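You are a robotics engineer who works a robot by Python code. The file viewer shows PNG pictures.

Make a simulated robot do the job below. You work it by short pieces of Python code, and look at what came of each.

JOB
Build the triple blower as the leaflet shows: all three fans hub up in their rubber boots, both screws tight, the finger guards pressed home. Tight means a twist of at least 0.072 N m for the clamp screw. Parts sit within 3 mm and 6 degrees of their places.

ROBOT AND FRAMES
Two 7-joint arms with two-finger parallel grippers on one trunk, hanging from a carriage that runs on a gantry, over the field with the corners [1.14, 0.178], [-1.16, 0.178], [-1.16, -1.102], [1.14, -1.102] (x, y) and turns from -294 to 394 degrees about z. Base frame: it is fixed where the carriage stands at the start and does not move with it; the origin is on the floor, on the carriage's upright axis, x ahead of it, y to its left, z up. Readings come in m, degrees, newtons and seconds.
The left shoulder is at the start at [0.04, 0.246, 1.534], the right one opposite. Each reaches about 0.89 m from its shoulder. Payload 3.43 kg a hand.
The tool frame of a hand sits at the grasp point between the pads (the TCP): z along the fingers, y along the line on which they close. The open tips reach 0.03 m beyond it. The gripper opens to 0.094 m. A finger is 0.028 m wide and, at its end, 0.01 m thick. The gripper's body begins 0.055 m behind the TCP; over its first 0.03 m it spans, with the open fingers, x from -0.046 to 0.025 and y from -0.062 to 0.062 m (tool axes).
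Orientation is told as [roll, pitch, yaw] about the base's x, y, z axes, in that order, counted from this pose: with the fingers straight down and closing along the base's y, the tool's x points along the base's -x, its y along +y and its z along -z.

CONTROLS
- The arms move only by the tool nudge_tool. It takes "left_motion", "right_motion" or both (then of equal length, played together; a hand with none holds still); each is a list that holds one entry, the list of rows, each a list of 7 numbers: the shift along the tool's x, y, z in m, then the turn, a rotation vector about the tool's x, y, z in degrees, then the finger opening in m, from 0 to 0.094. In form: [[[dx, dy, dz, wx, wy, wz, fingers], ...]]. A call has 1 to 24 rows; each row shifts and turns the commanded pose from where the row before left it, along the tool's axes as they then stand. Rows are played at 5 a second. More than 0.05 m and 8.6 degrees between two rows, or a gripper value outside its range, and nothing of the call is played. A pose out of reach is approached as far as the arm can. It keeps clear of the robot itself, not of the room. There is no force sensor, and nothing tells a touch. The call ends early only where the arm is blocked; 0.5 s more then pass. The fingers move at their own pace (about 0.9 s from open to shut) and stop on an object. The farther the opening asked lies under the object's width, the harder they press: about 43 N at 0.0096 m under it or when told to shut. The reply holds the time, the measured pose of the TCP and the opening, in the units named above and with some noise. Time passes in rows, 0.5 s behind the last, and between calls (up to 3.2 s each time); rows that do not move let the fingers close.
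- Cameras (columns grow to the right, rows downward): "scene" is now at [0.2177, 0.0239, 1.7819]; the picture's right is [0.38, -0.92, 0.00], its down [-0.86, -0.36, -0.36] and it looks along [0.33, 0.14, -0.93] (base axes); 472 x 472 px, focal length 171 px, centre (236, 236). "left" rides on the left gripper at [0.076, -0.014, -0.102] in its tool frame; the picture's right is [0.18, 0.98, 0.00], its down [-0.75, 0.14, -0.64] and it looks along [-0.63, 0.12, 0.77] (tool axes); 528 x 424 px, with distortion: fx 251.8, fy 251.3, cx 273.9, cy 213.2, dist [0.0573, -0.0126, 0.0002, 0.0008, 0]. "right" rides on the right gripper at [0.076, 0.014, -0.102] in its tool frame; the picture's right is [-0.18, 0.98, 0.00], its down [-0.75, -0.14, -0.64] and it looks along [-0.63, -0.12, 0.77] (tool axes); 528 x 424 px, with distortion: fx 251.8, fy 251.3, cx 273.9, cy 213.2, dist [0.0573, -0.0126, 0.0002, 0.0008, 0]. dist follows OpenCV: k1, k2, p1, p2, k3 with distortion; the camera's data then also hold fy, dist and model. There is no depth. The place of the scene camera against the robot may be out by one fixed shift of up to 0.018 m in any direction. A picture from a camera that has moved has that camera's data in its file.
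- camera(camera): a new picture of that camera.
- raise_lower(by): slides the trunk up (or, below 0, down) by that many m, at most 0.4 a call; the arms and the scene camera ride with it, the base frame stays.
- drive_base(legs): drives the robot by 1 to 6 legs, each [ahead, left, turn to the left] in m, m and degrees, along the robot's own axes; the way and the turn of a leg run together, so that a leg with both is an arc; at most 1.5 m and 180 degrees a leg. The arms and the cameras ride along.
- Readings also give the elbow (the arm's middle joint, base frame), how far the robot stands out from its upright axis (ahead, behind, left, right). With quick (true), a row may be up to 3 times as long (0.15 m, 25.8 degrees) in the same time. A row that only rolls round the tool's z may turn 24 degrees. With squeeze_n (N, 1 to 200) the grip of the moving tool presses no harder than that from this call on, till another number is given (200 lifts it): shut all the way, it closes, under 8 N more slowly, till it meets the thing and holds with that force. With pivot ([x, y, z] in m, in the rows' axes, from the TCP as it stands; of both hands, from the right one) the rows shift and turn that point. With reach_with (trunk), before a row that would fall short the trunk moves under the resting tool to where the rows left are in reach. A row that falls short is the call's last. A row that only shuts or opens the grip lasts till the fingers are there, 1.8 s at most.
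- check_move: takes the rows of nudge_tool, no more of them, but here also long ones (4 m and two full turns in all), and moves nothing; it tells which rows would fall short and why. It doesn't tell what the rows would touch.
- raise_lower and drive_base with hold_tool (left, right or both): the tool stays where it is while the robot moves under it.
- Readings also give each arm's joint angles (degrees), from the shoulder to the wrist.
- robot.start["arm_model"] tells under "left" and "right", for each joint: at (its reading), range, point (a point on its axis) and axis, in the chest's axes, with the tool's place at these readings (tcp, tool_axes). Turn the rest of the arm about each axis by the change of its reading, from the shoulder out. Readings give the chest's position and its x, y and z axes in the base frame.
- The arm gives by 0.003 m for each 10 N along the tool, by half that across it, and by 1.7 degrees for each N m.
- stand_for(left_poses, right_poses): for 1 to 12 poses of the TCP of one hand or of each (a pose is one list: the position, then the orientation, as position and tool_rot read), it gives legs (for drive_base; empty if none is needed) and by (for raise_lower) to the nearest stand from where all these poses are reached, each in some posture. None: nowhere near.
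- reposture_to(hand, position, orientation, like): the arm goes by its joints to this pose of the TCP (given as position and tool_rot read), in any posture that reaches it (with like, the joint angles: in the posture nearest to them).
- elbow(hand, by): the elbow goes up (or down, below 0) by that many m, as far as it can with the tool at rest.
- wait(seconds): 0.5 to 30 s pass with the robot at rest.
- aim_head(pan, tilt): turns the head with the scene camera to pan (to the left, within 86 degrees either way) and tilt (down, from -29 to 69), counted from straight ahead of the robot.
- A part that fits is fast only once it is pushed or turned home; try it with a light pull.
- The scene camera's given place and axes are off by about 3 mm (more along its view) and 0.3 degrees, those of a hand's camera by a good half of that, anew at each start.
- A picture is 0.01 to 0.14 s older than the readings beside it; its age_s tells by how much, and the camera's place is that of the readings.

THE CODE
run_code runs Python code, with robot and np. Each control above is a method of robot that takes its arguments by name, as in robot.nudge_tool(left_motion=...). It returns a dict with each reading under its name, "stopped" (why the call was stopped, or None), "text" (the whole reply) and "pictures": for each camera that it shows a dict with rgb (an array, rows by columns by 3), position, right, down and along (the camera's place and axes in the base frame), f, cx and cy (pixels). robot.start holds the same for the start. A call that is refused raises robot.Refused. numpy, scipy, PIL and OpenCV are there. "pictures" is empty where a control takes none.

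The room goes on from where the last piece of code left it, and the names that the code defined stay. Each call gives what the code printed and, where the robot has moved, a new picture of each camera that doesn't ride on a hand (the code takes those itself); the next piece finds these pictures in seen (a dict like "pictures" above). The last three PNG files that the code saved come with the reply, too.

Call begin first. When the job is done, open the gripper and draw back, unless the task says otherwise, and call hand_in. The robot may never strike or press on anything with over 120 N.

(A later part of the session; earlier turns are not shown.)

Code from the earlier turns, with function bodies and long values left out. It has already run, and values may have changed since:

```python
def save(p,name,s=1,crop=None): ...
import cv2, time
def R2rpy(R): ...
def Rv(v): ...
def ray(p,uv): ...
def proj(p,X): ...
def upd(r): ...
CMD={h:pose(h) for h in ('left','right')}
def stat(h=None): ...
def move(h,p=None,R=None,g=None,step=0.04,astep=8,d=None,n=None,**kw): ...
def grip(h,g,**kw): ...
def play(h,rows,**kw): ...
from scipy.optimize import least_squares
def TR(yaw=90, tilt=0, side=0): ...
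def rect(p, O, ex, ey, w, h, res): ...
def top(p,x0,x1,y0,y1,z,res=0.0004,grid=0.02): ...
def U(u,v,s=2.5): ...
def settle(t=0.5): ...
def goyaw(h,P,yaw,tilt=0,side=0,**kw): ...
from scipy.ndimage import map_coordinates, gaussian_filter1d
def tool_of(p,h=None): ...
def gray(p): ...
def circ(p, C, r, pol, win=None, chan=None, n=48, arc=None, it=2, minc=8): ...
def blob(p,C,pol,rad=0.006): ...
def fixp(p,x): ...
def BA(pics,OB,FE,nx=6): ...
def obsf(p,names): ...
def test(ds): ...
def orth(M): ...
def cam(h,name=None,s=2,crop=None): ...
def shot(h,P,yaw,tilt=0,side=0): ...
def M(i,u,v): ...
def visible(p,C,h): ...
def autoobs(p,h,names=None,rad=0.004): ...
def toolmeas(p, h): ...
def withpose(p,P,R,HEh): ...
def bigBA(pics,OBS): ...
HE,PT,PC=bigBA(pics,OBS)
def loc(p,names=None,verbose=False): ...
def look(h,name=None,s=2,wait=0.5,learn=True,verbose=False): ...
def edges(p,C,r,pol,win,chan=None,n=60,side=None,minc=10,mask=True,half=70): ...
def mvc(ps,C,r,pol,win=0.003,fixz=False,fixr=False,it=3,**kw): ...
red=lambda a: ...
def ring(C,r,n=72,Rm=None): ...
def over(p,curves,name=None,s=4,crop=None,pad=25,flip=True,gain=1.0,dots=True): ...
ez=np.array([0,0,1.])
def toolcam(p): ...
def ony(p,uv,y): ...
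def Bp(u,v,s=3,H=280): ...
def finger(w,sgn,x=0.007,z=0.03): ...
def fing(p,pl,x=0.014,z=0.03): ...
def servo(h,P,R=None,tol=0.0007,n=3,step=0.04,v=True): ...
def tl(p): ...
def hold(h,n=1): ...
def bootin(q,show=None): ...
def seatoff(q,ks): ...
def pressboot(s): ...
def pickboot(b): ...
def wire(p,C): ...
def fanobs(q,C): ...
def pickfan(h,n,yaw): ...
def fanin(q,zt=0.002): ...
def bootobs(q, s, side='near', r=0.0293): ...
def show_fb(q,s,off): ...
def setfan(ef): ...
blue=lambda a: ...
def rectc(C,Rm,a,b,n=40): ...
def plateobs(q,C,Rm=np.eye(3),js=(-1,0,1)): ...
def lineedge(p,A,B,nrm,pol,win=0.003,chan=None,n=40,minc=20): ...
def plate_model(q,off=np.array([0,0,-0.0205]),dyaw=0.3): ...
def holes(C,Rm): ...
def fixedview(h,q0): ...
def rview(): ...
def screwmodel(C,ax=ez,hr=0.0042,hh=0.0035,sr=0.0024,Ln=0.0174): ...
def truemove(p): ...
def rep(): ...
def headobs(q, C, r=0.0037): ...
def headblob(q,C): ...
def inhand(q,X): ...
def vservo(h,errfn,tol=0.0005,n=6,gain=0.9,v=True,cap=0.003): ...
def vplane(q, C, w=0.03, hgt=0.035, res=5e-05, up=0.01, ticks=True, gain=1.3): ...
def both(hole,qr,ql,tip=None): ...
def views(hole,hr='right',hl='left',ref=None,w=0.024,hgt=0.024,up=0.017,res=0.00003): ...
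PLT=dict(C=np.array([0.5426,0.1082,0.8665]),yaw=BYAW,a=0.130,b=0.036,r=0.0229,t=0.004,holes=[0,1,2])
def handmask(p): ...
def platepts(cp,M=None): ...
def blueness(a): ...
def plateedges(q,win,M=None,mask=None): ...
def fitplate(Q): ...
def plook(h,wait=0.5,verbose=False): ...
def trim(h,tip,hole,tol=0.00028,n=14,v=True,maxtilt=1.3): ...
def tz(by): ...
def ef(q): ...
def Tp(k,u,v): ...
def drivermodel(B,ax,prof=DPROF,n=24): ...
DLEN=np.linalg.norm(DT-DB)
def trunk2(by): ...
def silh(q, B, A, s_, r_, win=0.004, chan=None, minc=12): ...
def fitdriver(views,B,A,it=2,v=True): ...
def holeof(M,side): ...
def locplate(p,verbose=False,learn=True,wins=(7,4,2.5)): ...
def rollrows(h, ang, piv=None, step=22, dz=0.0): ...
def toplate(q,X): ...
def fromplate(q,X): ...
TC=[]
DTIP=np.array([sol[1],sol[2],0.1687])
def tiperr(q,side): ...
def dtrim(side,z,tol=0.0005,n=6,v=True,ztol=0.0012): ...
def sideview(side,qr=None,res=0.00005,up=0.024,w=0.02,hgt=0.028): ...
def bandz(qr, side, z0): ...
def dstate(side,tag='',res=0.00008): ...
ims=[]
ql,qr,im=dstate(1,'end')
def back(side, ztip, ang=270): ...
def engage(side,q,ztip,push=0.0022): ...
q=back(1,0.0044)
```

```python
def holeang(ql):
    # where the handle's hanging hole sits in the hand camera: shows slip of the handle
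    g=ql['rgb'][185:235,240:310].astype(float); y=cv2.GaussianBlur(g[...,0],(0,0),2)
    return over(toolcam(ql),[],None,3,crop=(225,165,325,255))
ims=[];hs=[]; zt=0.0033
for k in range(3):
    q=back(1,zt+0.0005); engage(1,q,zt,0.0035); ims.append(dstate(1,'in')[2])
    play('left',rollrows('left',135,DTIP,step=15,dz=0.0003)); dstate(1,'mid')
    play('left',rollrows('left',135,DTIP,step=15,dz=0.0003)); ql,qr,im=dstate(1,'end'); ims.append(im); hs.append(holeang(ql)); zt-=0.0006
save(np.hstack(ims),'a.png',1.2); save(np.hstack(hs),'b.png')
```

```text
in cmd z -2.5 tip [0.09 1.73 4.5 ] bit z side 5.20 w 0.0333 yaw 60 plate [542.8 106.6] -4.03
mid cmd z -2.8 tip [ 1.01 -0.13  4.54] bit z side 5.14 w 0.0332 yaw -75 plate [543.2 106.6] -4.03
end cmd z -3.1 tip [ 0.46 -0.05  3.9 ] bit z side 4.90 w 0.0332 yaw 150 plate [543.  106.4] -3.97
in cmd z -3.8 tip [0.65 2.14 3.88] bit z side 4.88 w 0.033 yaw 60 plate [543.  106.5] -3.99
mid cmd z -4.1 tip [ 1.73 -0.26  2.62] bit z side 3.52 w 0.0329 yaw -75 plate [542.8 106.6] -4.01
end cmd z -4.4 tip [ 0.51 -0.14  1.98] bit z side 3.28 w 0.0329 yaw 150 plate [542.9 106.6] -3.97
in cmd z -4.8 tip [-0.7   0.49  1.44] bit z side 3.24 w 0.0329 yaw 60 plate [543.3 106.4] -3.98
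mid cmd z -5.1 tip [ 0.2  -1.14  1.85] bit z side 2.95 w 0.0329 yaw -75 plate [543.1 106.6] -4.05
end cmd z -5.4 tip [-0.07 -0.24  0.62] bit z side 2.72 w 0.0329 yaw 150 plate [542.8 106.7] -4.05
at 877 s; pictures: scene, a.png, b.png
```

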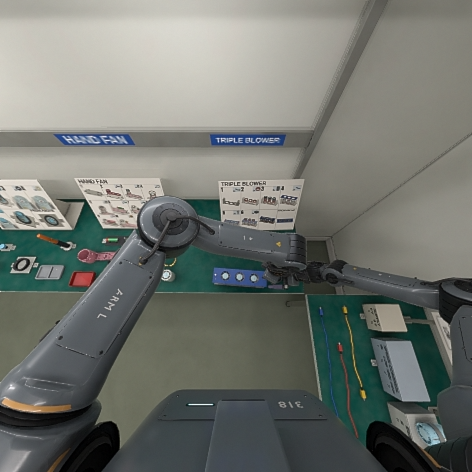

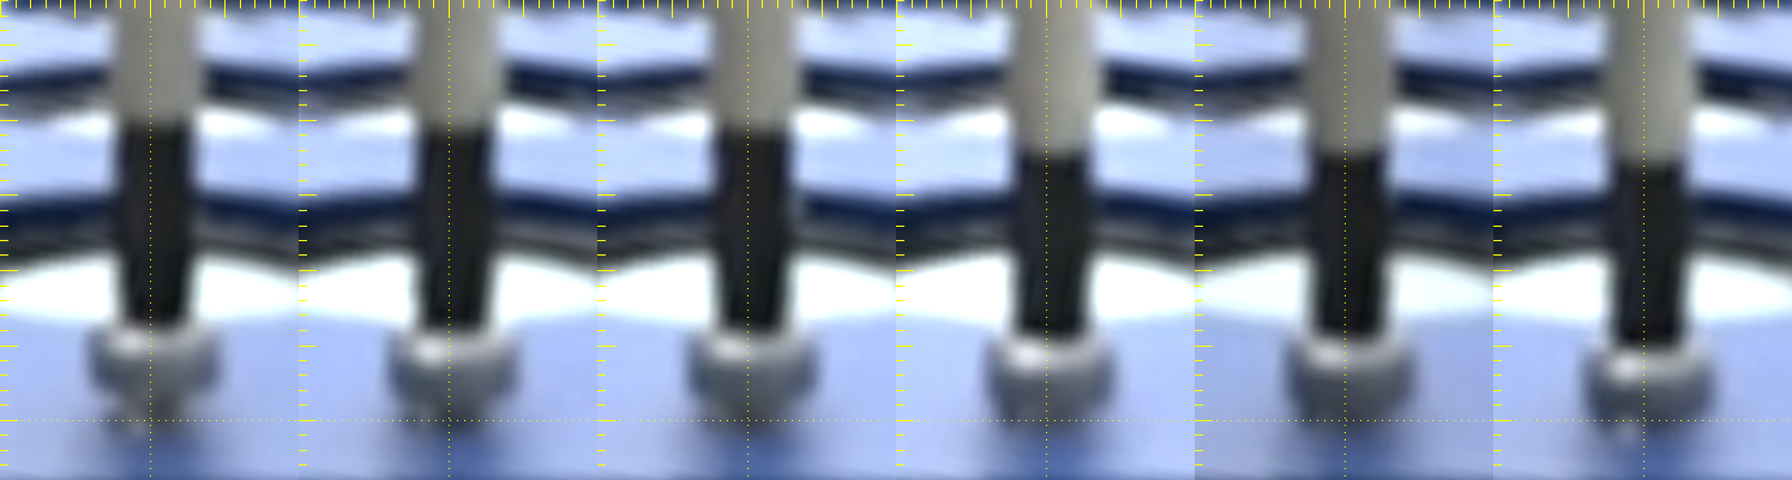

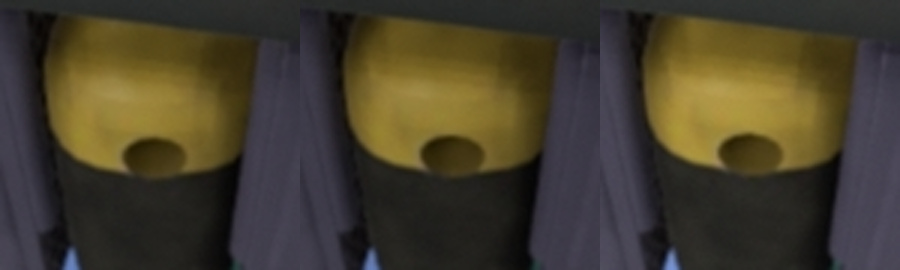

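```python
move('left',d=[0,0,0.004],step=0.002)
move('right',[0.722,0.102,0.90]); goyaw('right',[0.722,0.102,0.874],176,50); stat('right')
qr=plook('right',verbose=True); print(qr['position'])
save(np.hstack([sideview(1,qr,0.00003,up=0.021,w=0.026,hgt=0.026)]),'a.png'); save(np.rot90(qr['rgb'][100:280,150:400],2),'b.png',4)
```

```text
right [0.7222, 0.1045, 0.875] [-0.2, -50.1, 176.2] w 0.0941 q [49.1, 49.6, -113.6, 83.0, -4.2, 23.4, 34.2] err mm [0.2 2.5 1. ]
locplate right [  0.18  -0.15   0.34  -0.01   0.03   0.01 -46.27   2.87  -0.61] [ 18 128  17] res 0.26
[0.8484 0.0797 0.8823]
at 880 s; pictures: scene, a.png, b.png
```

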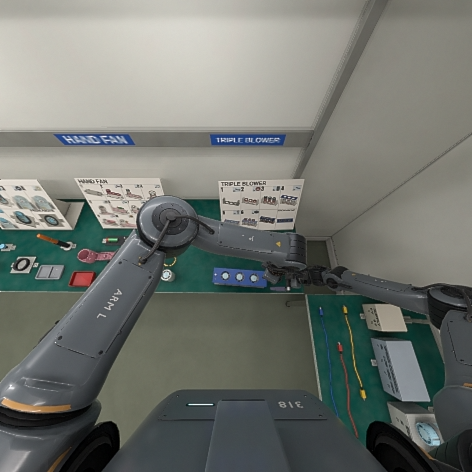

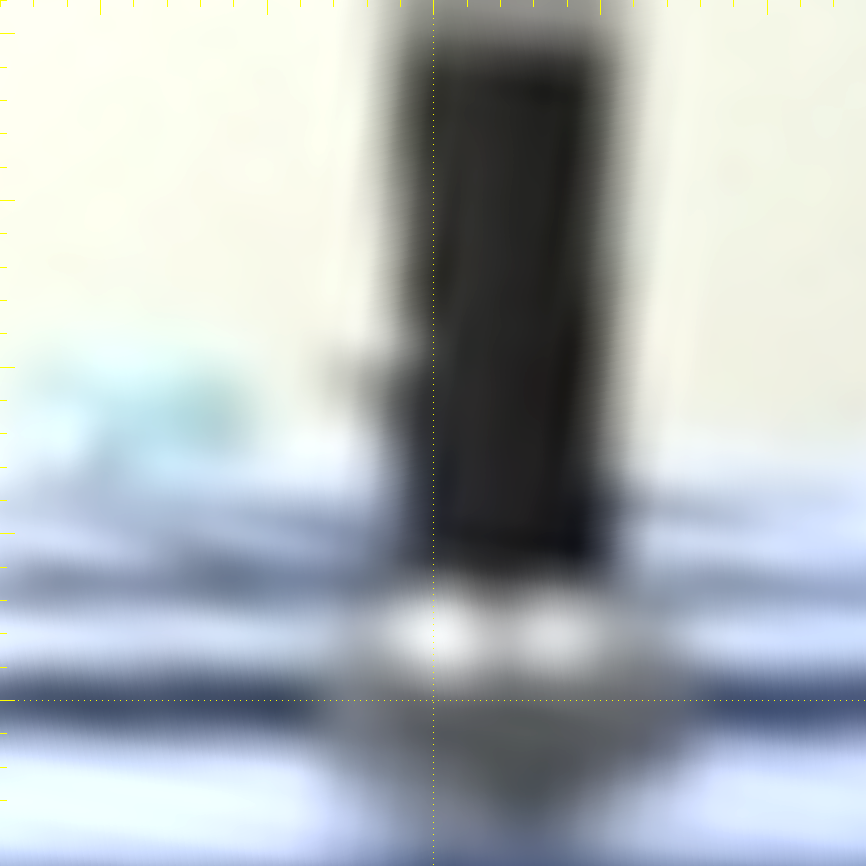

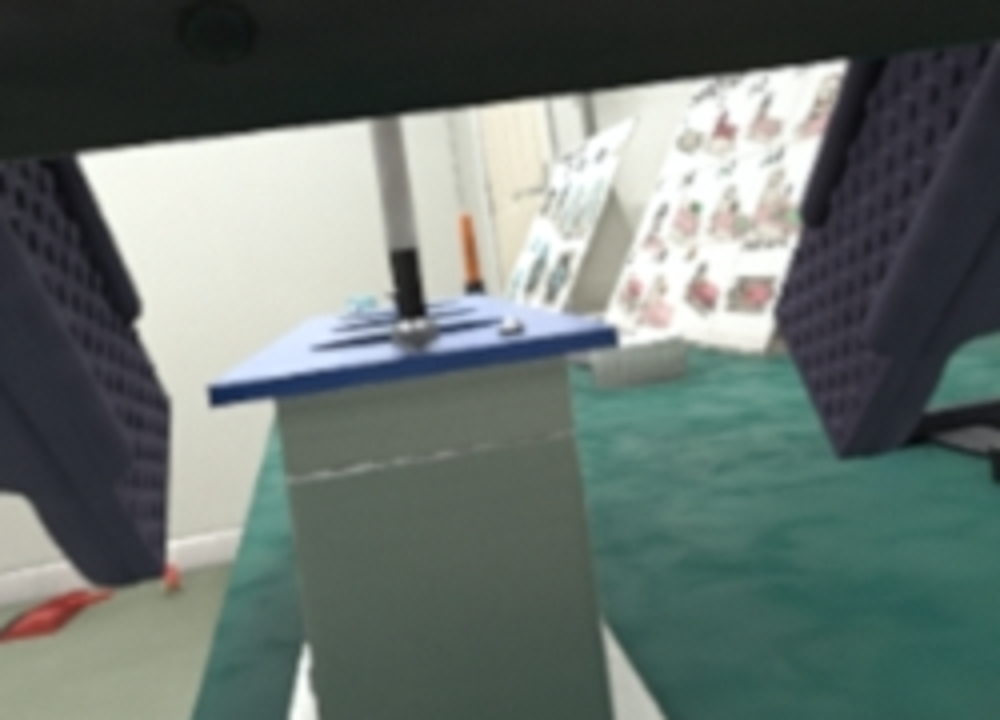

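```python
print(PLT)
goyaw('right',[0.722,0.104,0.90],176,46); goyaw('right',[0.708,0.106,0.900],176,44); qr=plook('right',verbose=True)
def zcmd(): return CMD['left'][0][2]-DTIP[2]-PLT['C'][2]
def recal(side,steps,lift=0.024):
    global DTIP
    move('left',d=[0,0,lift-zcmd()],step=0.006); Aa=[];bb=[];dz=[]
    for a in steps:
        if a: play('left',rollrows('left',a,DTIP,step=23))
        ql=plook('left'); qr=plook('right',0); P,R=ql['tool']
        tp=toplate(ql,P+R@DTIP); T=fromplate(qr,tp); B=T-R[:,2]*DLEN
        m=[silh(qr,B,R[:,2],DLEN-s_,0.0028,win=0.003) for s_ in (0.026,0.024,0.022,0.020,0.018)]
        n=m[0][0]; Aa.append([1,R[:,0]@n,R[:,1]@n]); bb.append(np.median([x[1] for x in m]))
        C=T.copy(); v=qr['position']-C; v[2]=0; v/=np.linalg.norm(v); zz=np.linspace(0.009,0.022,131)
        uv=proj(qr,C+v*0.003+n*bb[-1]+ez*zz[:,None]); I=map_coordinates(gray(qr),[uv[:,1],uv[:,0]],order=3); dz.append(zz[gaussian_filter1d(I,4,order=1).argmax()]-0.0152)
    sol=np.linalg.lstsq(np.vstack([Aa,[0.5,0,0]]),np.r_[bb,0],rcond=None)[0]
    print('recal',(np.array(bb)*1000).round(2),'sol',(sol*1000).round(2),'dz',(np.array(dz)*1000).round(2))
    DTIP=DTIP+np.r_[sol[1:],-np.mean(dz)]; print('DTIP',DTIP)
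recal(1,[0,-90,-90,-90])
```

```text
{'C': array([0.543 , 0.1065, 0.8669]), 'yaw': np.float64(-4.036639416072859), 'a': 0.13, 'b': 0.03607, 'r': 0.0229, 't': 0.004, 'holes': [0, 1, 2]}
locplate right [-0.08 -0.02  0.47  0.   -0.01 -0.    0.83  0.18  0.15] [ 35 125  24] res 0.14
recal [ 0.79  0.37 -1.12 -0.92] sol [-0.21  0.16 -1.14] dz [2.3 1.4 1.8 1.6]
DTIP [-0.0002 -0.      0.1669]
at 890 s; pictures: scene
```

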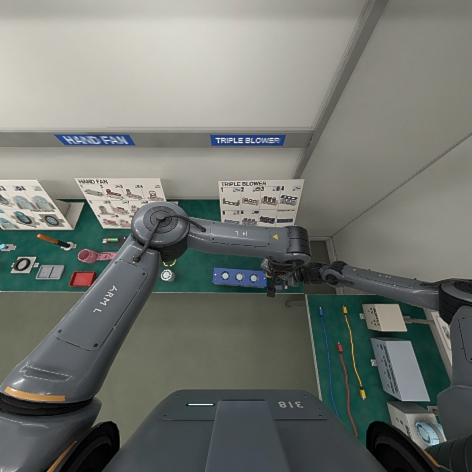

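```python
def stroke(side,zt,push=0.004,n=6,a=45,show=True,pre=True):
    ims=[];hs=[]
    if pre:
        q=dtrim(side,zt+0.0055,tol=0.0006,n=4,v=False); engage(side,q,zt,push)
        ql,qr,im=dstate(side,'in'); ims.append(im); hs.append(holeang(ql))
    for k in range(n):
        play('left',rollrows('left',a,DTIP,step=12,dz=0.0008*a/360)); ql,qr,im=dstate(side,'%d'%(a*(k+1))); ims.append(im); hs.append(holeang(ql))
    if show: save(np.vstack([np.hstack(ims),np.hstack([cv2.resize(h,(ims[0].shape[1],220)) for h in hs])]),'a.png',1.05)
stroke(1,0.0027)
```

```text
in cmd z -4.8 tip [0.54 0.96 2.46] bit z side 2.56 w 0.0329 yaw 60 plate [542.8 106.5] -4.01
45 cmd z -4.9 tip [1.   0.54 2.36] bit z side 2.46 w 0.0329 yaw 15 plate [543.  106.7] -4.05
90 cmd z -5.0 tip [ 0.85 -0.17  2.04] bit z side 2.44 w 0.0329 yaw -30 plate [543.3 106.7] -4.1
135 cmd z -5.1 tip [ 0.05 -0.88  2.86] bit z side 2.26 w 0.0329 yaw -75 plate [543.3 106.3] -3.96
180 cmd z -5.2 tip [-0.31 -0.23  2.56] bit z side 2.26 w 0.0326 yaw -120 plate [543.1 106.4] -4.04
225 cmd z -5.3 tip [-0.2   0.13  2.54] bit z side 2.14 w 0.0326 yaw -165 plate [543.2 106.2] -3.92
270 cmd z -5.4 tip [ 0.58 -0.05  2.02] bit z side 2.02 w 0.0326 yaw 150 plate [542.8 106.3] -3.94
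at 905 s; pictures: scene, a.png
```

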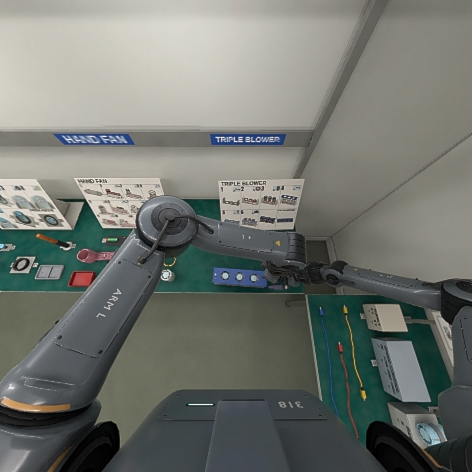

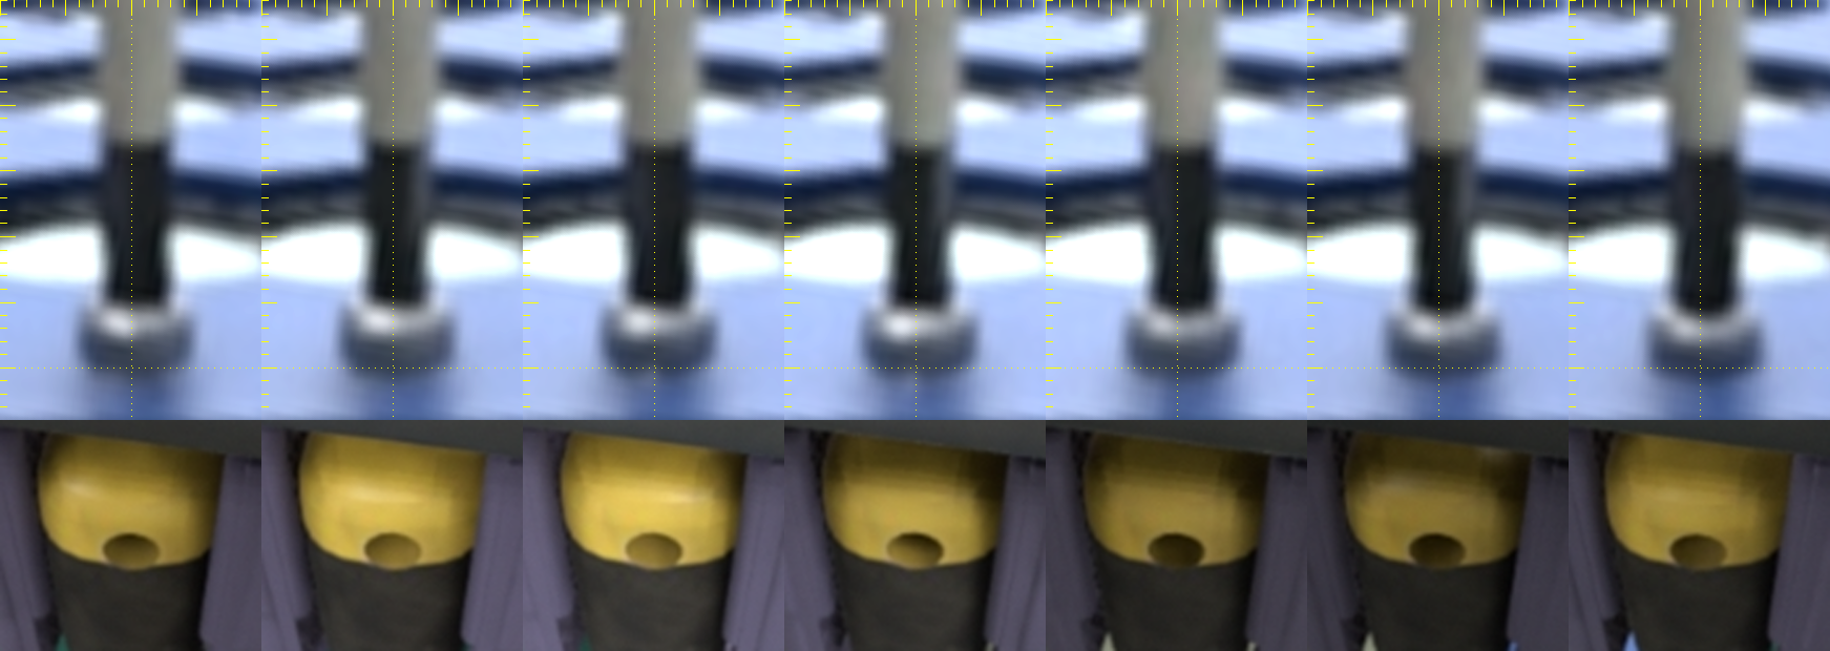

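```python
def back(side,ang=270):
    move('left',d=[0,0,0.0115],step=0.004); q=plook('left'); print('lifted',(tiperr(q,side)*1000).round(2),'cmd %.1f'%(zcmd()*1000))
    assert tiperr(q,side)[2]>ZT+0.0045
    play('left',rollrows('left',-ang,DTIP,step=23))
ZT=0.002; back(1); stroke(1,ZT)
```

```text
lifted [ 0.24 -0.39 10.13] cmd 6.1
in cmd z -7.4 tip [-0.18  0.41  1.81] bit z side 2.11 w 0.0326 yaw 60 plate [543.4 106.2] -3.91
45 cmd z -7.5 tip [1.09 0.31 2.  ] bit z side 2.00 w 0.0326 yaw 15 plate [543.2 106.4] -3.98
90 cmd z -7.6 tip [1.1  0.18 1.32] bit z side 1.82 w 0.0326 yaw -30 plate [542.9 106.2] -3.96
135 cmd z -7.7 tip [ 0.36 -0.57  2.  ] bit z side 1.80 w 0.0326 yaw -75 plate [543.1 106.2] -3.95
180 cmd z -7.8 tip [0.68 0.45 1.74] bit z side 1.74 w 0.0326 yaw -120 plate [542.9 106. ] -3.94
225 cmd z -7.9 tip [0.87 0.72 1.51] bit z side 1.61 w 0.0325 yaw -165 plate [543.3 106.1] -4.01
270 cmd z -8.0 tip [1.4  0.41 0.76] bit z side 1.56 w 0.0325 yaw 150 plate [542.9 106.2] -4.02
at 924 s; pictures: scene, a.png
```

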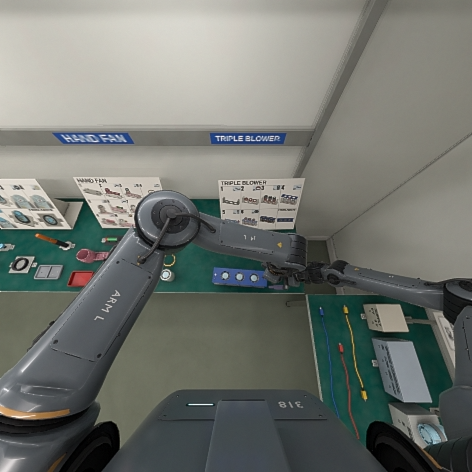

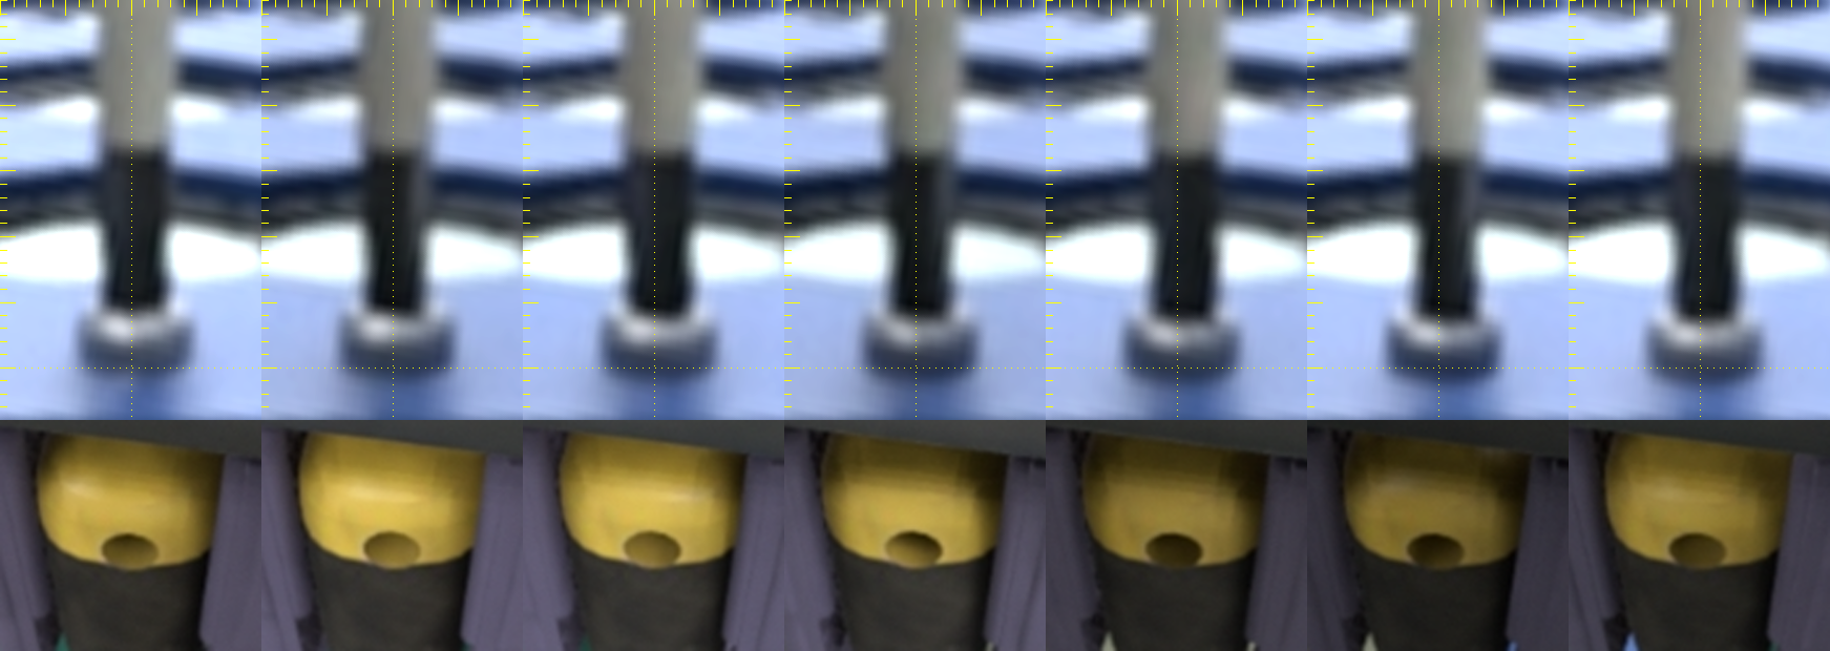

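```python
ZT=0.0015; back(1); stroke(1,ZT,n=6,a=30)
```

```text
lifted [-0.14  0.19  9.07] cmd 3.5
in cmd z -7.4 tip [ 0.06 -0.03  0.91] bit z side 1.41 w 0.0325 yaw 60 plate [542.7 106.2] -3.93
30 cmd z -7.5 tip [ 0.23 -0.01  1.1 ] bit z side 1.50 w 0.0325 yaw 30 plate [543.3 106.2] -3.93
60 cmd z -7.5 tip [ 1.01 -0.02  0.76] bit z side 1.36 w 0.0325 yaw 0 plate [543.5 106.3] -3.97
90 cmd z -7.6 tip [ 0.73 -0.37  0.47] bit z side 1.47 w 0.0325 yaw -30 plate [543.2 106.3] -3.99
120 cmd z -7.7 tip [ 0.3  -0.34  0.99] bit z side 1.49 w 0.0325 yaw -60 plate [543.5 106.1] -3.86
150 cmd z -7.7 tip [ 0.15 -0.4   1.13] bit z side 1.53 w 0.0325 yaw -90 plate [543.5 106.1] -3.88
180 cmd z -7.8 tip [0.83 0.4  1.09] bit z side 1.39 w 0.0325 yaw -120 plate [543.8 106.8] -4.01
at 941 s; pictures: scene, a.png
```

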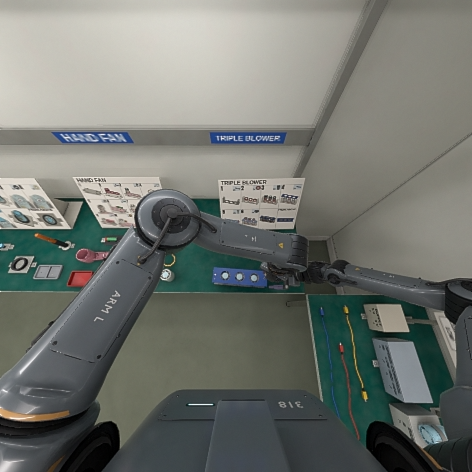

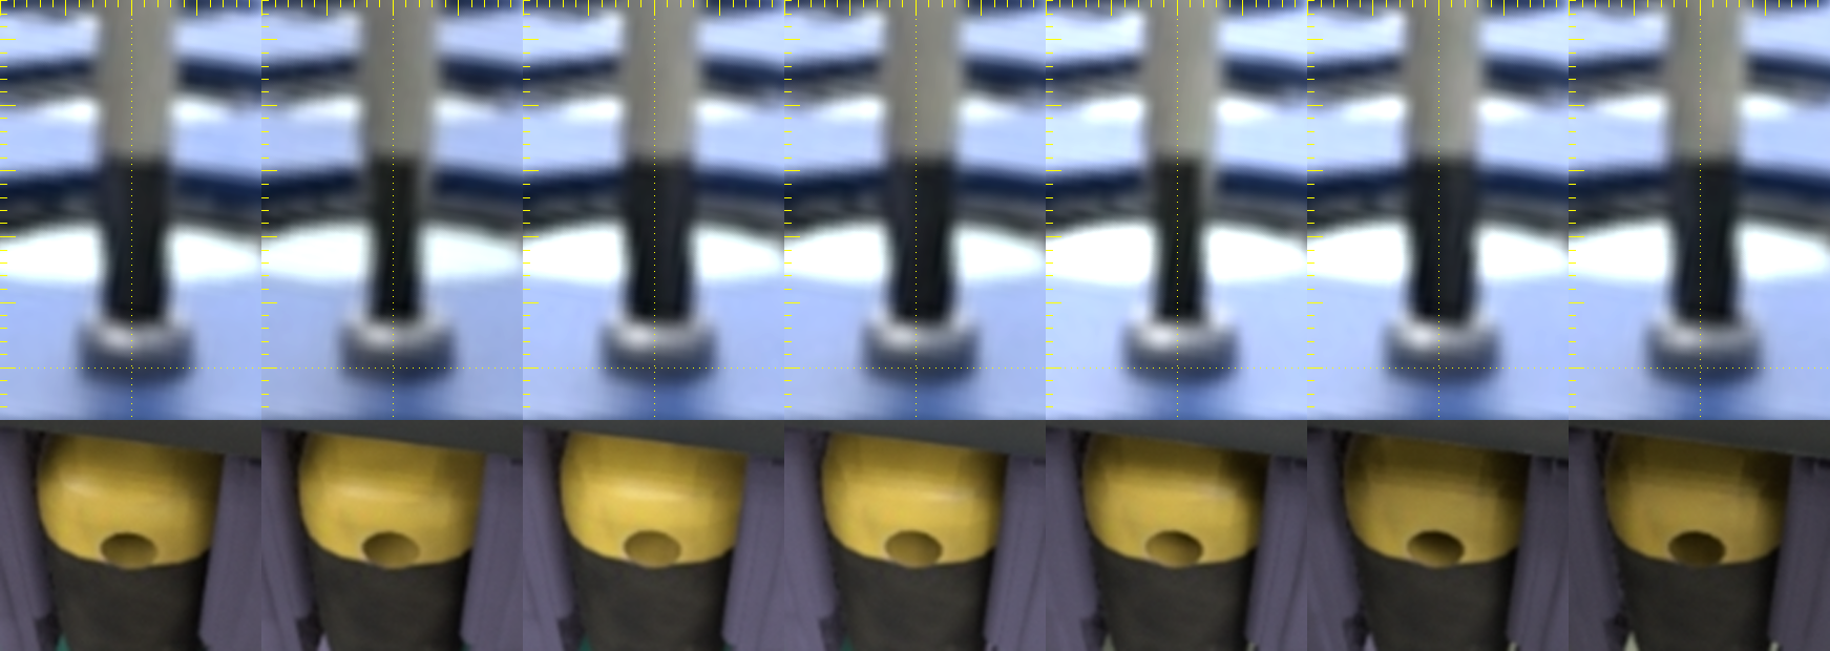

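```python
stroke(1,ZT,n=4,a=22.5,pre=False)
```

```text
22 cmd z -7.8 tip [ 0.78 -0.24  0.97] bit z side 1.37 w 0.0326 yaw -142 plate [543.2 106.8] -3.99
45 cmd z -7.9 tip [0.81 0.92 1.04] bit z side 1.34 w 0.0329 yaw -165 plate [543.5 107. ] -4.06
67 cmd z -7.9 tip [0.83 0.29 0.04] bit z side 1.34 w 0.0332 yaw 173 plate [543.3 106.6] -3.99
90 cmd z -8.0 tip [1.21 0.2  0.07] bit z side 1.37 w 0.0332 yaw 150 plate [543.7 106.6] -3.97
at 946 s; pictures: scene, a.png
```

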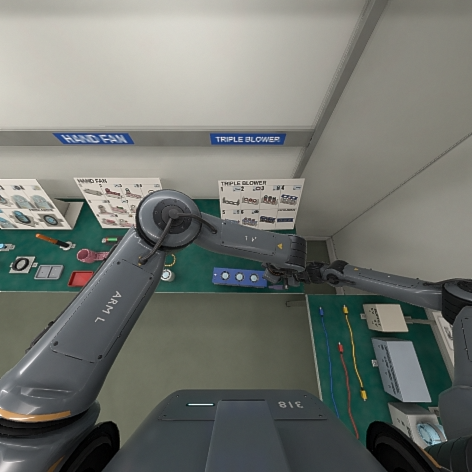

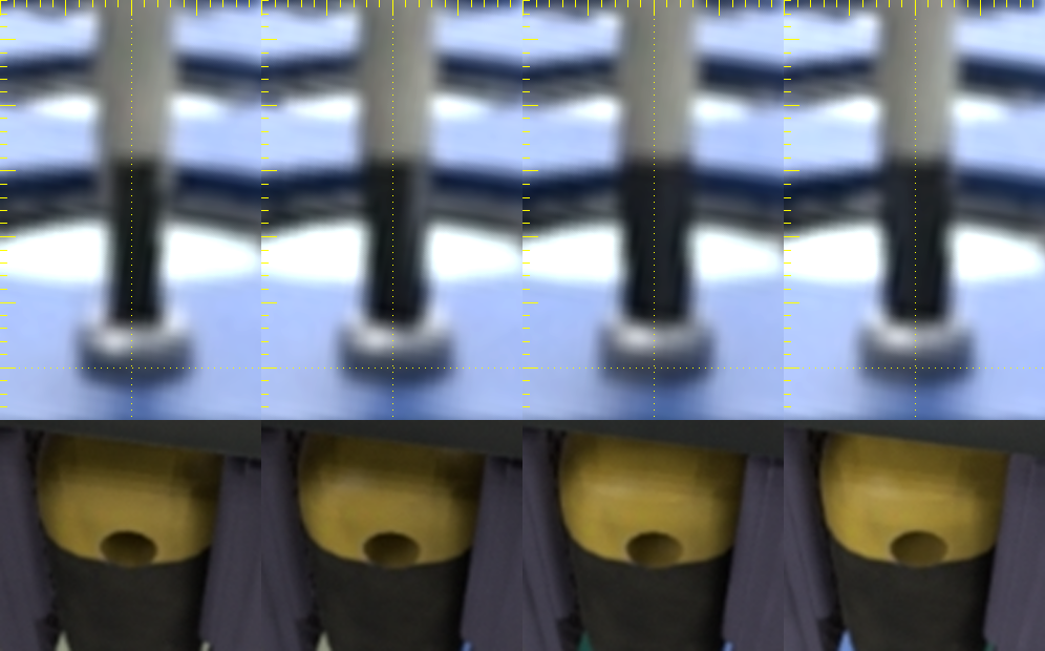

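```python
def handleang(ql):
    # turn of the handle in the hand, from its hanging hole (degrees)
    t=toolcam(ql); g=ql['rgb'][190:235,240:310].astype(np.float32)
    y=cv2.resize(g[...,0]+g[...,1],None,fx=4,fy=4,interpolation=cv2.INTER_CUBIC)
    k=np.zeros((61,101),np.float32); cv2.ellipse(k,(50,30),(40,26),0,0,360,1,-1); k2=np.zeros_like(k); cv2.ellipse(k2,(50,30),(50,30),0,0,360,1,-1); k2[:24]=0; k[:24]=0
    ker=(k2-k)/(k2-k).sum()-k/k.sum(); r=cv2.filter2D(y,-1,ker); r[:25]=-1e9; r[90:]=-1e9; r[:,:60]=-1e9; r[:,220:]=-1e9
    v,u=np.unravel_index(r.argmax(),r.shape); uv=(240+(u+.5)/4-.5,190+(v+.5)/4-.5)
    d=ray(t,uv); o=t['position']; X=o+d*((0.016-o[0])/d[0]); return round(float(np.degrees(np.arctan2(X[1],X[0]))),1),round(X[2]*1000,1)
def tstep(side,a,n):
    ims=[];hs=[]
    for k in range(n):
        if a: play('left',rollrows('left',a,DTIP,step=6))
        ql,qr,im=dstate(side,'+%d'%(a*(k+1))); print('    handle',handleang(ql)); ims.append(im); hs.append(holeang(ql))
    save(np.vstack([np.hstack(ims),np.hstack([cv2.resize(h,(ims[0].shape[1],220)) for h in hs])]),'a.png',1.05)
print('free',handleang(TC and ql))
tstep(1,0,1); tstep(1,12,3)
```

```text
free (-6.7, np.float64(-26.1))
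+0 cmd z -8.0 tip [1.7  0.19 0.05] bit z side 1.45 w 0.0332 yaw 150 plate [543.9 106.6] -3.99
    handle (-8.9, np.float64(-27.1))
+12 cmd z -8.0 tip [ 0.58  0.51 -0.95] bit z side 1.45 w 0.0334 yaw 139 plate [543.9 106.6] -3.98
    handle (-12.6, np.float64(-28.0))
+24 cmd z -8.0 tip [ 0.13  0.17 -0.89] bit z side 1.41 w 0.0339 yaw 126 plate [543.9 106.6] -3.95
    handle (-22.9, np.float64(-29.6))
+36 cmd z -8.0 tip [ 0.81 -0.75 -0.28] bit z side 1.32 w 0.0331 yaw 114 plate [543.5 106.6] -4.01
    handle (21.9, np.float64(-19.6))
at 951 s; pictures: scene, a.png
```

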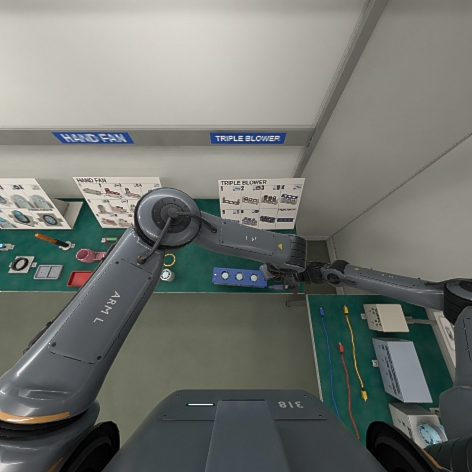

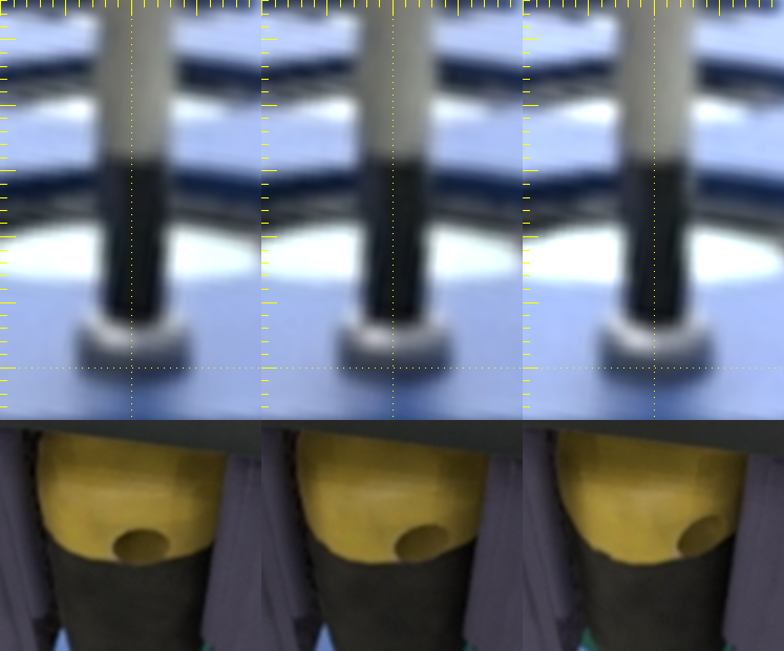

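```python
def locplate(p,verbose=False,learn=True,wins=(7,4,2.5)):
    h=p['h']; t,R=toolmeas(p,h); d=np.zeros(9); mask=handmask(p); n=0
    mk=lambda d:withpose(p,t+d[:3]/1000,Rv(d[3:6])@R,HE[h])
    mm=lambda d:dict(PLT,C=PLT['C']+np.r_[d[6:8]/1000,0],yaw=PLT['yaw']+d[8])
    steep=R[2,2]<-0.85
    for win in wins:
        M0=mm(d); o=plateedges(mk(d),win,M=M0,mask=mask)
        if o is None or len(o[0])<8: break
        X,nv,E,T,_=o; n=len(X); Xl=(X-M0['C'])@Rv([0,0,M0['yaw']])
        def g(d):
            M=mm(d); return ((proj(mk(d),M['C']+Xl@Rv([0,0,M['yaw']]).T)-E)*nv).sum(1)/0.4
        def f(d):
            r=g(d); return np.r_[d/np.array([.5]*3+[.05]*3+([1.5,1.5,0.6] if steep else [0.4,1.0,0.3])),np.sign(r)*np.sqrt(2*(np.sqrt(1+r*r)-1))]
        s=least_squares(f,d); d=s.x; res=np.median(np.abs(g(d)))*0.4
    q=mk(d); q['feat']=['plate%d'%n] if n else []; q['M']=mm(d); q['edges']=o if n else None; q['d']=d
    if n:
        q['res']=res
        if verbose: print('locplate',h,d.round(2),np.bincount(T,minlength=3),'res',res.round(2))
        if learn and steep and n>50 and res<0.25:
            a=0.8 if np.abs(d[6:8]).max()>1.3 else 0.3
            PLT['C']=PLT['C']+a*np.r_[d[6:8]/1000,0]; PLT['yaw']+=0.6*d[8]
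    return q
play('left',rollrows('left',-6,DTIP,step=6))
move('left',d=[0,0,0.012],step=0.003); q=plook('left'); print(tiperr(q,1)*1000,q['w'])
CMD['left']=q['tool']
move('left',d=[0,0,0.012],step=0.006); q=look('left')
recal(1,[0,-90,-90,-90,-30])
ql=plook('left'); qr=plook('right',0)
a=sideview(1,qr,0.00004,up=0.02,hgt=0.026); b=cv2.resize(holeang(ql),(720,a.shape[0]))
save(np.hstack([a,b]),'a.png'); stat('left')
```

```text
[-0.3505 -0.9323 10.4955] 0.0331
recal [ 0.23 -0.29 -0.38 -0.07  0.17] sol [-0.11 -0.32 -0.08] dz [2.1 1.2 2.  2.  2.1]
DTIP [-0.0005 -0.0001  0.165 ]
left [0.6601, 0.097, 1.0579] [-0.3, 0.1, 59.9] w 0.0331 q [80.2, -11.6, -105.8, 82.8, -75.0, -7.5, 154.1] err mm [ 1.  -1.   0.1]
at 963 s; pictures: scene, a.png
```

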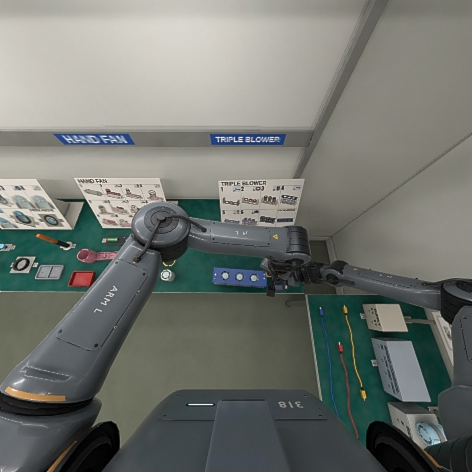

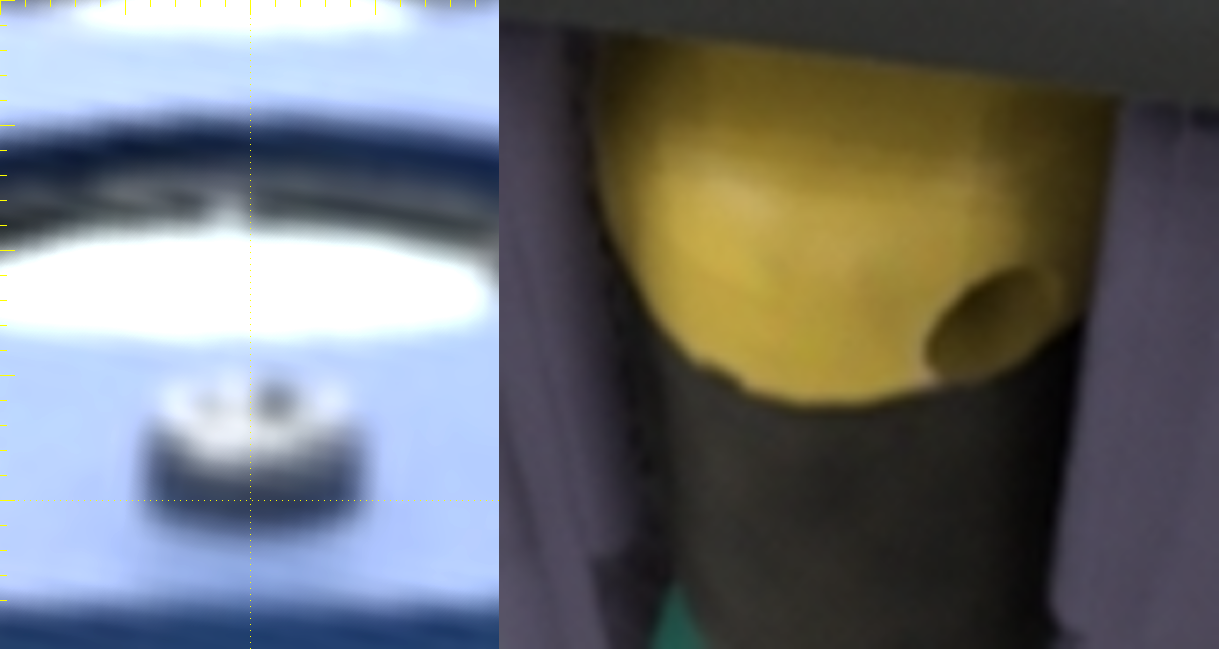

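```python
move('left',d=[0,0,0.02]); HL=holeof(PLT,-1)
move('left',HL+ez*(0.045+DTIP[2]),TR(60)); look('left'); move('left',HL+ez*(0.026+DTIP[2]),TR(60),step=0.01); ql=plook('left',verbose=True); stat('left')
move('right',[0.708,0.106,0.94]); move('right',[0.49,0.118,0.94],TR(176,44)); move('right',[0.478,0.121,0.908],step=0.015); stat('right')
qr=plook('right',verbose=True); print(tiperr(ql,-1)*1000)
save(np.hstack([np.rot90(qr['rgb'][:280],2),np.rot90(ql['rgb'][:280],2)]),'a.png',1.7)
save(sideview(-1,qr,0.00005,up=0.045,hgt=0.05),'b.png')
```

```text
locplate left [ 0.01 -0.05  0.68 -0.01 -0.03 -0.   -0.12  0.49  0.02] [65 41 30] res 0.09
left [0.4247, 0.115, 1.056] [0.0, -0.2, 59.9] w 0.0331 q [86.6, 26.4, -114.5, 113.7, -66.9, -13.2, 144.7] err mm [-0.8  0.5 -1.9]
right [0.4808, 0.1209, 0.9093] [-0.3, -44.1, 176.2] w 0.0941 q [52.7, 23.5, -109.0, 84.9, -13.9, -4.5, 48.8] err mm [ 2.8 -0.1  1.3]
locplate right [-0.03  0.07 -0.06 -0.01 -0.08  0.    0.02 -0.26 -0.07] [21 64 27] res 0.14
[ 0.0751  0.6141 25.6963]
at 971 s; pictures: scene, a.png, b.png
```

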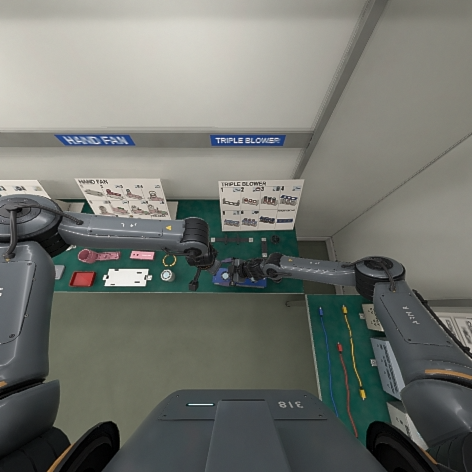

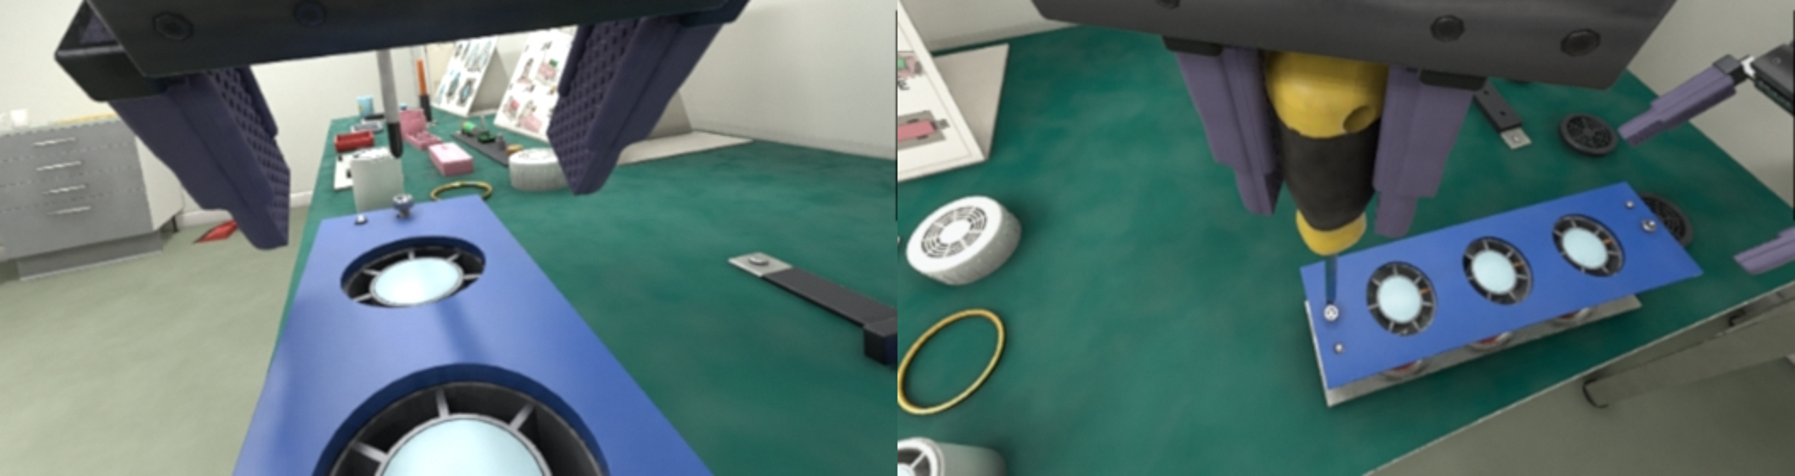

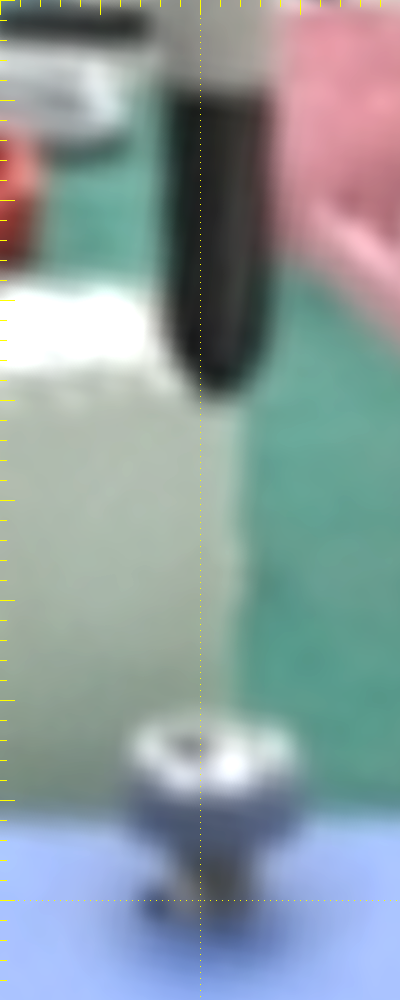

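```python
ZT=0.0056
q=dtrim(-1,0.0125,tol=0.0006)
stroke(-1,ZT,push=0.0035)
```

```text
dtrim [ 0.25  0.9  13.03] ['plate67'] [-0.  -0.3 59.9]
  dtrim [1.26 0.11 1.8 ] ['plate61'] [-0.  -0.2 59.9]
  dtrim [-0.02  0.15 -0.59] ['plate60'] [-0.  -0.2 59.9]
in cmd z 1.4 tip [0.63 0.75 5.54] bit z side 5.34 w 0.0329 yaw 60 plate [542.9 106.3] -4.06
45 cmd z 1.3 tip [1.23 0.86 4.88] bit z side 5.18 w 0.0329 yaw 15 plate [542.9 106.2] -4.06
90 cmd z 1.2 tip [-0.55  0.41  3.89] bit z side 4.99 w 0.0332 yaw -30 plate [542.8 106.4] -4.05
135 cmd z 1.1 tip [0.55 0.65 3.68] bit z side 4.98 w 0.0332 yaw -75 plate [542.8 106.4] -4.05
180 cmd z 1.0 tip [0.58 0.86 3.59] bit z side 4.89 w 0.0332 yaw -120 plate [542.7 106.4] -4.04
225 cmd z 0.9 tip [0.47 1.16 3.51] bit z side 4.81 w 0.0332 yaw -165 plate [542.7 106.4] -4.02
270 cmd z 0.8 tip [-0.39  1.22  2.65] bit z side 4.65 w 0.0332 yaw 150 plate [542.8 106.5] -4.05
at 987 s; pictures: scene, a.png
```

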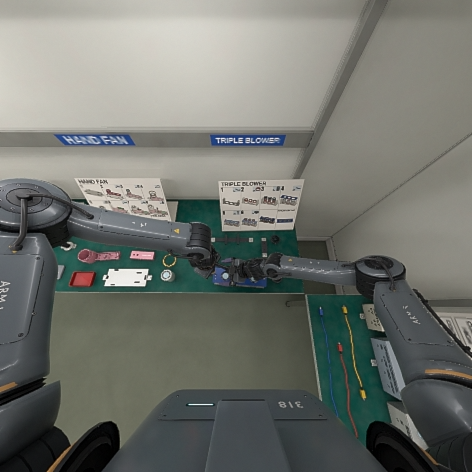

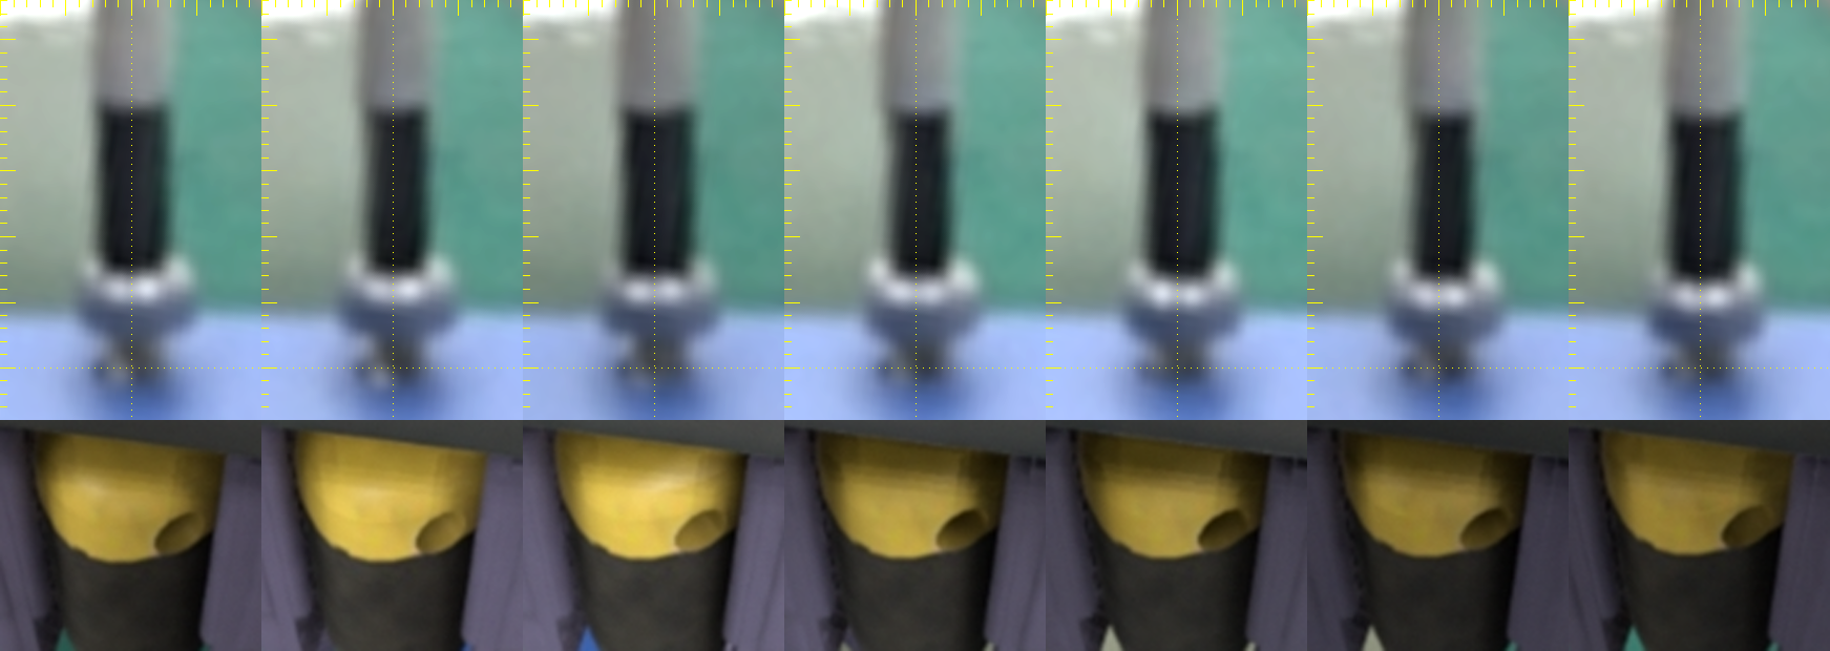

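```python
DTIP[2]-=0.0016
grip('left',0.0,squeeze_n=25); hold('left',1)
ims=[]; ZT=0.00465
for k in range(4):
    back(-1); q=dtrim(-1,ZT+0.0055,tol=0.0006,n=4,v=False); engage(-1,q,ZT,0.0035); ql,qr,im=dstate(-1,'in'); 
    play('left',rollrows('left',270,DTIP,step=15,dz=0.0006)); ql,qr,im=dstate(-1,'end'); ims.append(im)
    z=bandz(qr,-1,ZT+0.015)-0.0152; print('bit',z); assert abs(z-(ZT-0.0006))<0.0014; ZT-=0.0006
save(np.hstack(ims),'a.png',1.2)
```

```text
lifted [-0.61  1.02 14.2 ] cmd 13.9
in cmd z -0.3 tip [1.14 1.22 5.01] bit z side 4.71 w 0.0331 yaw 60 plate [542.8 106.5] -4.04
end cmd z -0.9 tip [-0.11  1.1   3.89] bit z side 4.09 w 0.0331 yaw 150 plate [542.9 106.9] -4.06
bit 0.00405
lifted [-0.7  -0.16 12.29] cmd 10.6
in cmd z -1.2 tip [1.08 0.85 4.32] bit z side 4.02 w 0.0331 yaw 60 plate [542.7 106.6] -4.06
end cmd z -1.8 tip [0.1  0.95 3.19] bit z side 3.49 w 0.0331 yaw 150 plate [542.6 106.3] -4.06
bit 0.0034499999999999965
lifted [-0.28  0.96 10.84] cmd 9.7
in cmd z -1.6 tip [0.83 0.71 3.74] bit z side 3.54 w 0.0331 yaw 60 plate [542.6 106.4] -4.04
end cmd z -2.2 tip [0.05 0.89 2.33] bit z side 2.93 w 0.0331 yaw 150 plate [542.4 106.8] -4.08
bit 0.0029499999999999995
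lifted [-0.69 -0.07 11.01] cmd 9.3
in cmd z -3.3 tip [0.9  0.76 2.91] bit z side 3.01 w 0.0331 yaw 60 plate [542.4 106.8] -4.03
end cmd z -3.9 tip [0.28 0.78 1.85] bit z side 2.25 w 0.0331 yaw 150 plate [542.5 106.8] -4.04
bit 0.002249999999999997
at 1036 s; pictures: scene, a.png
```

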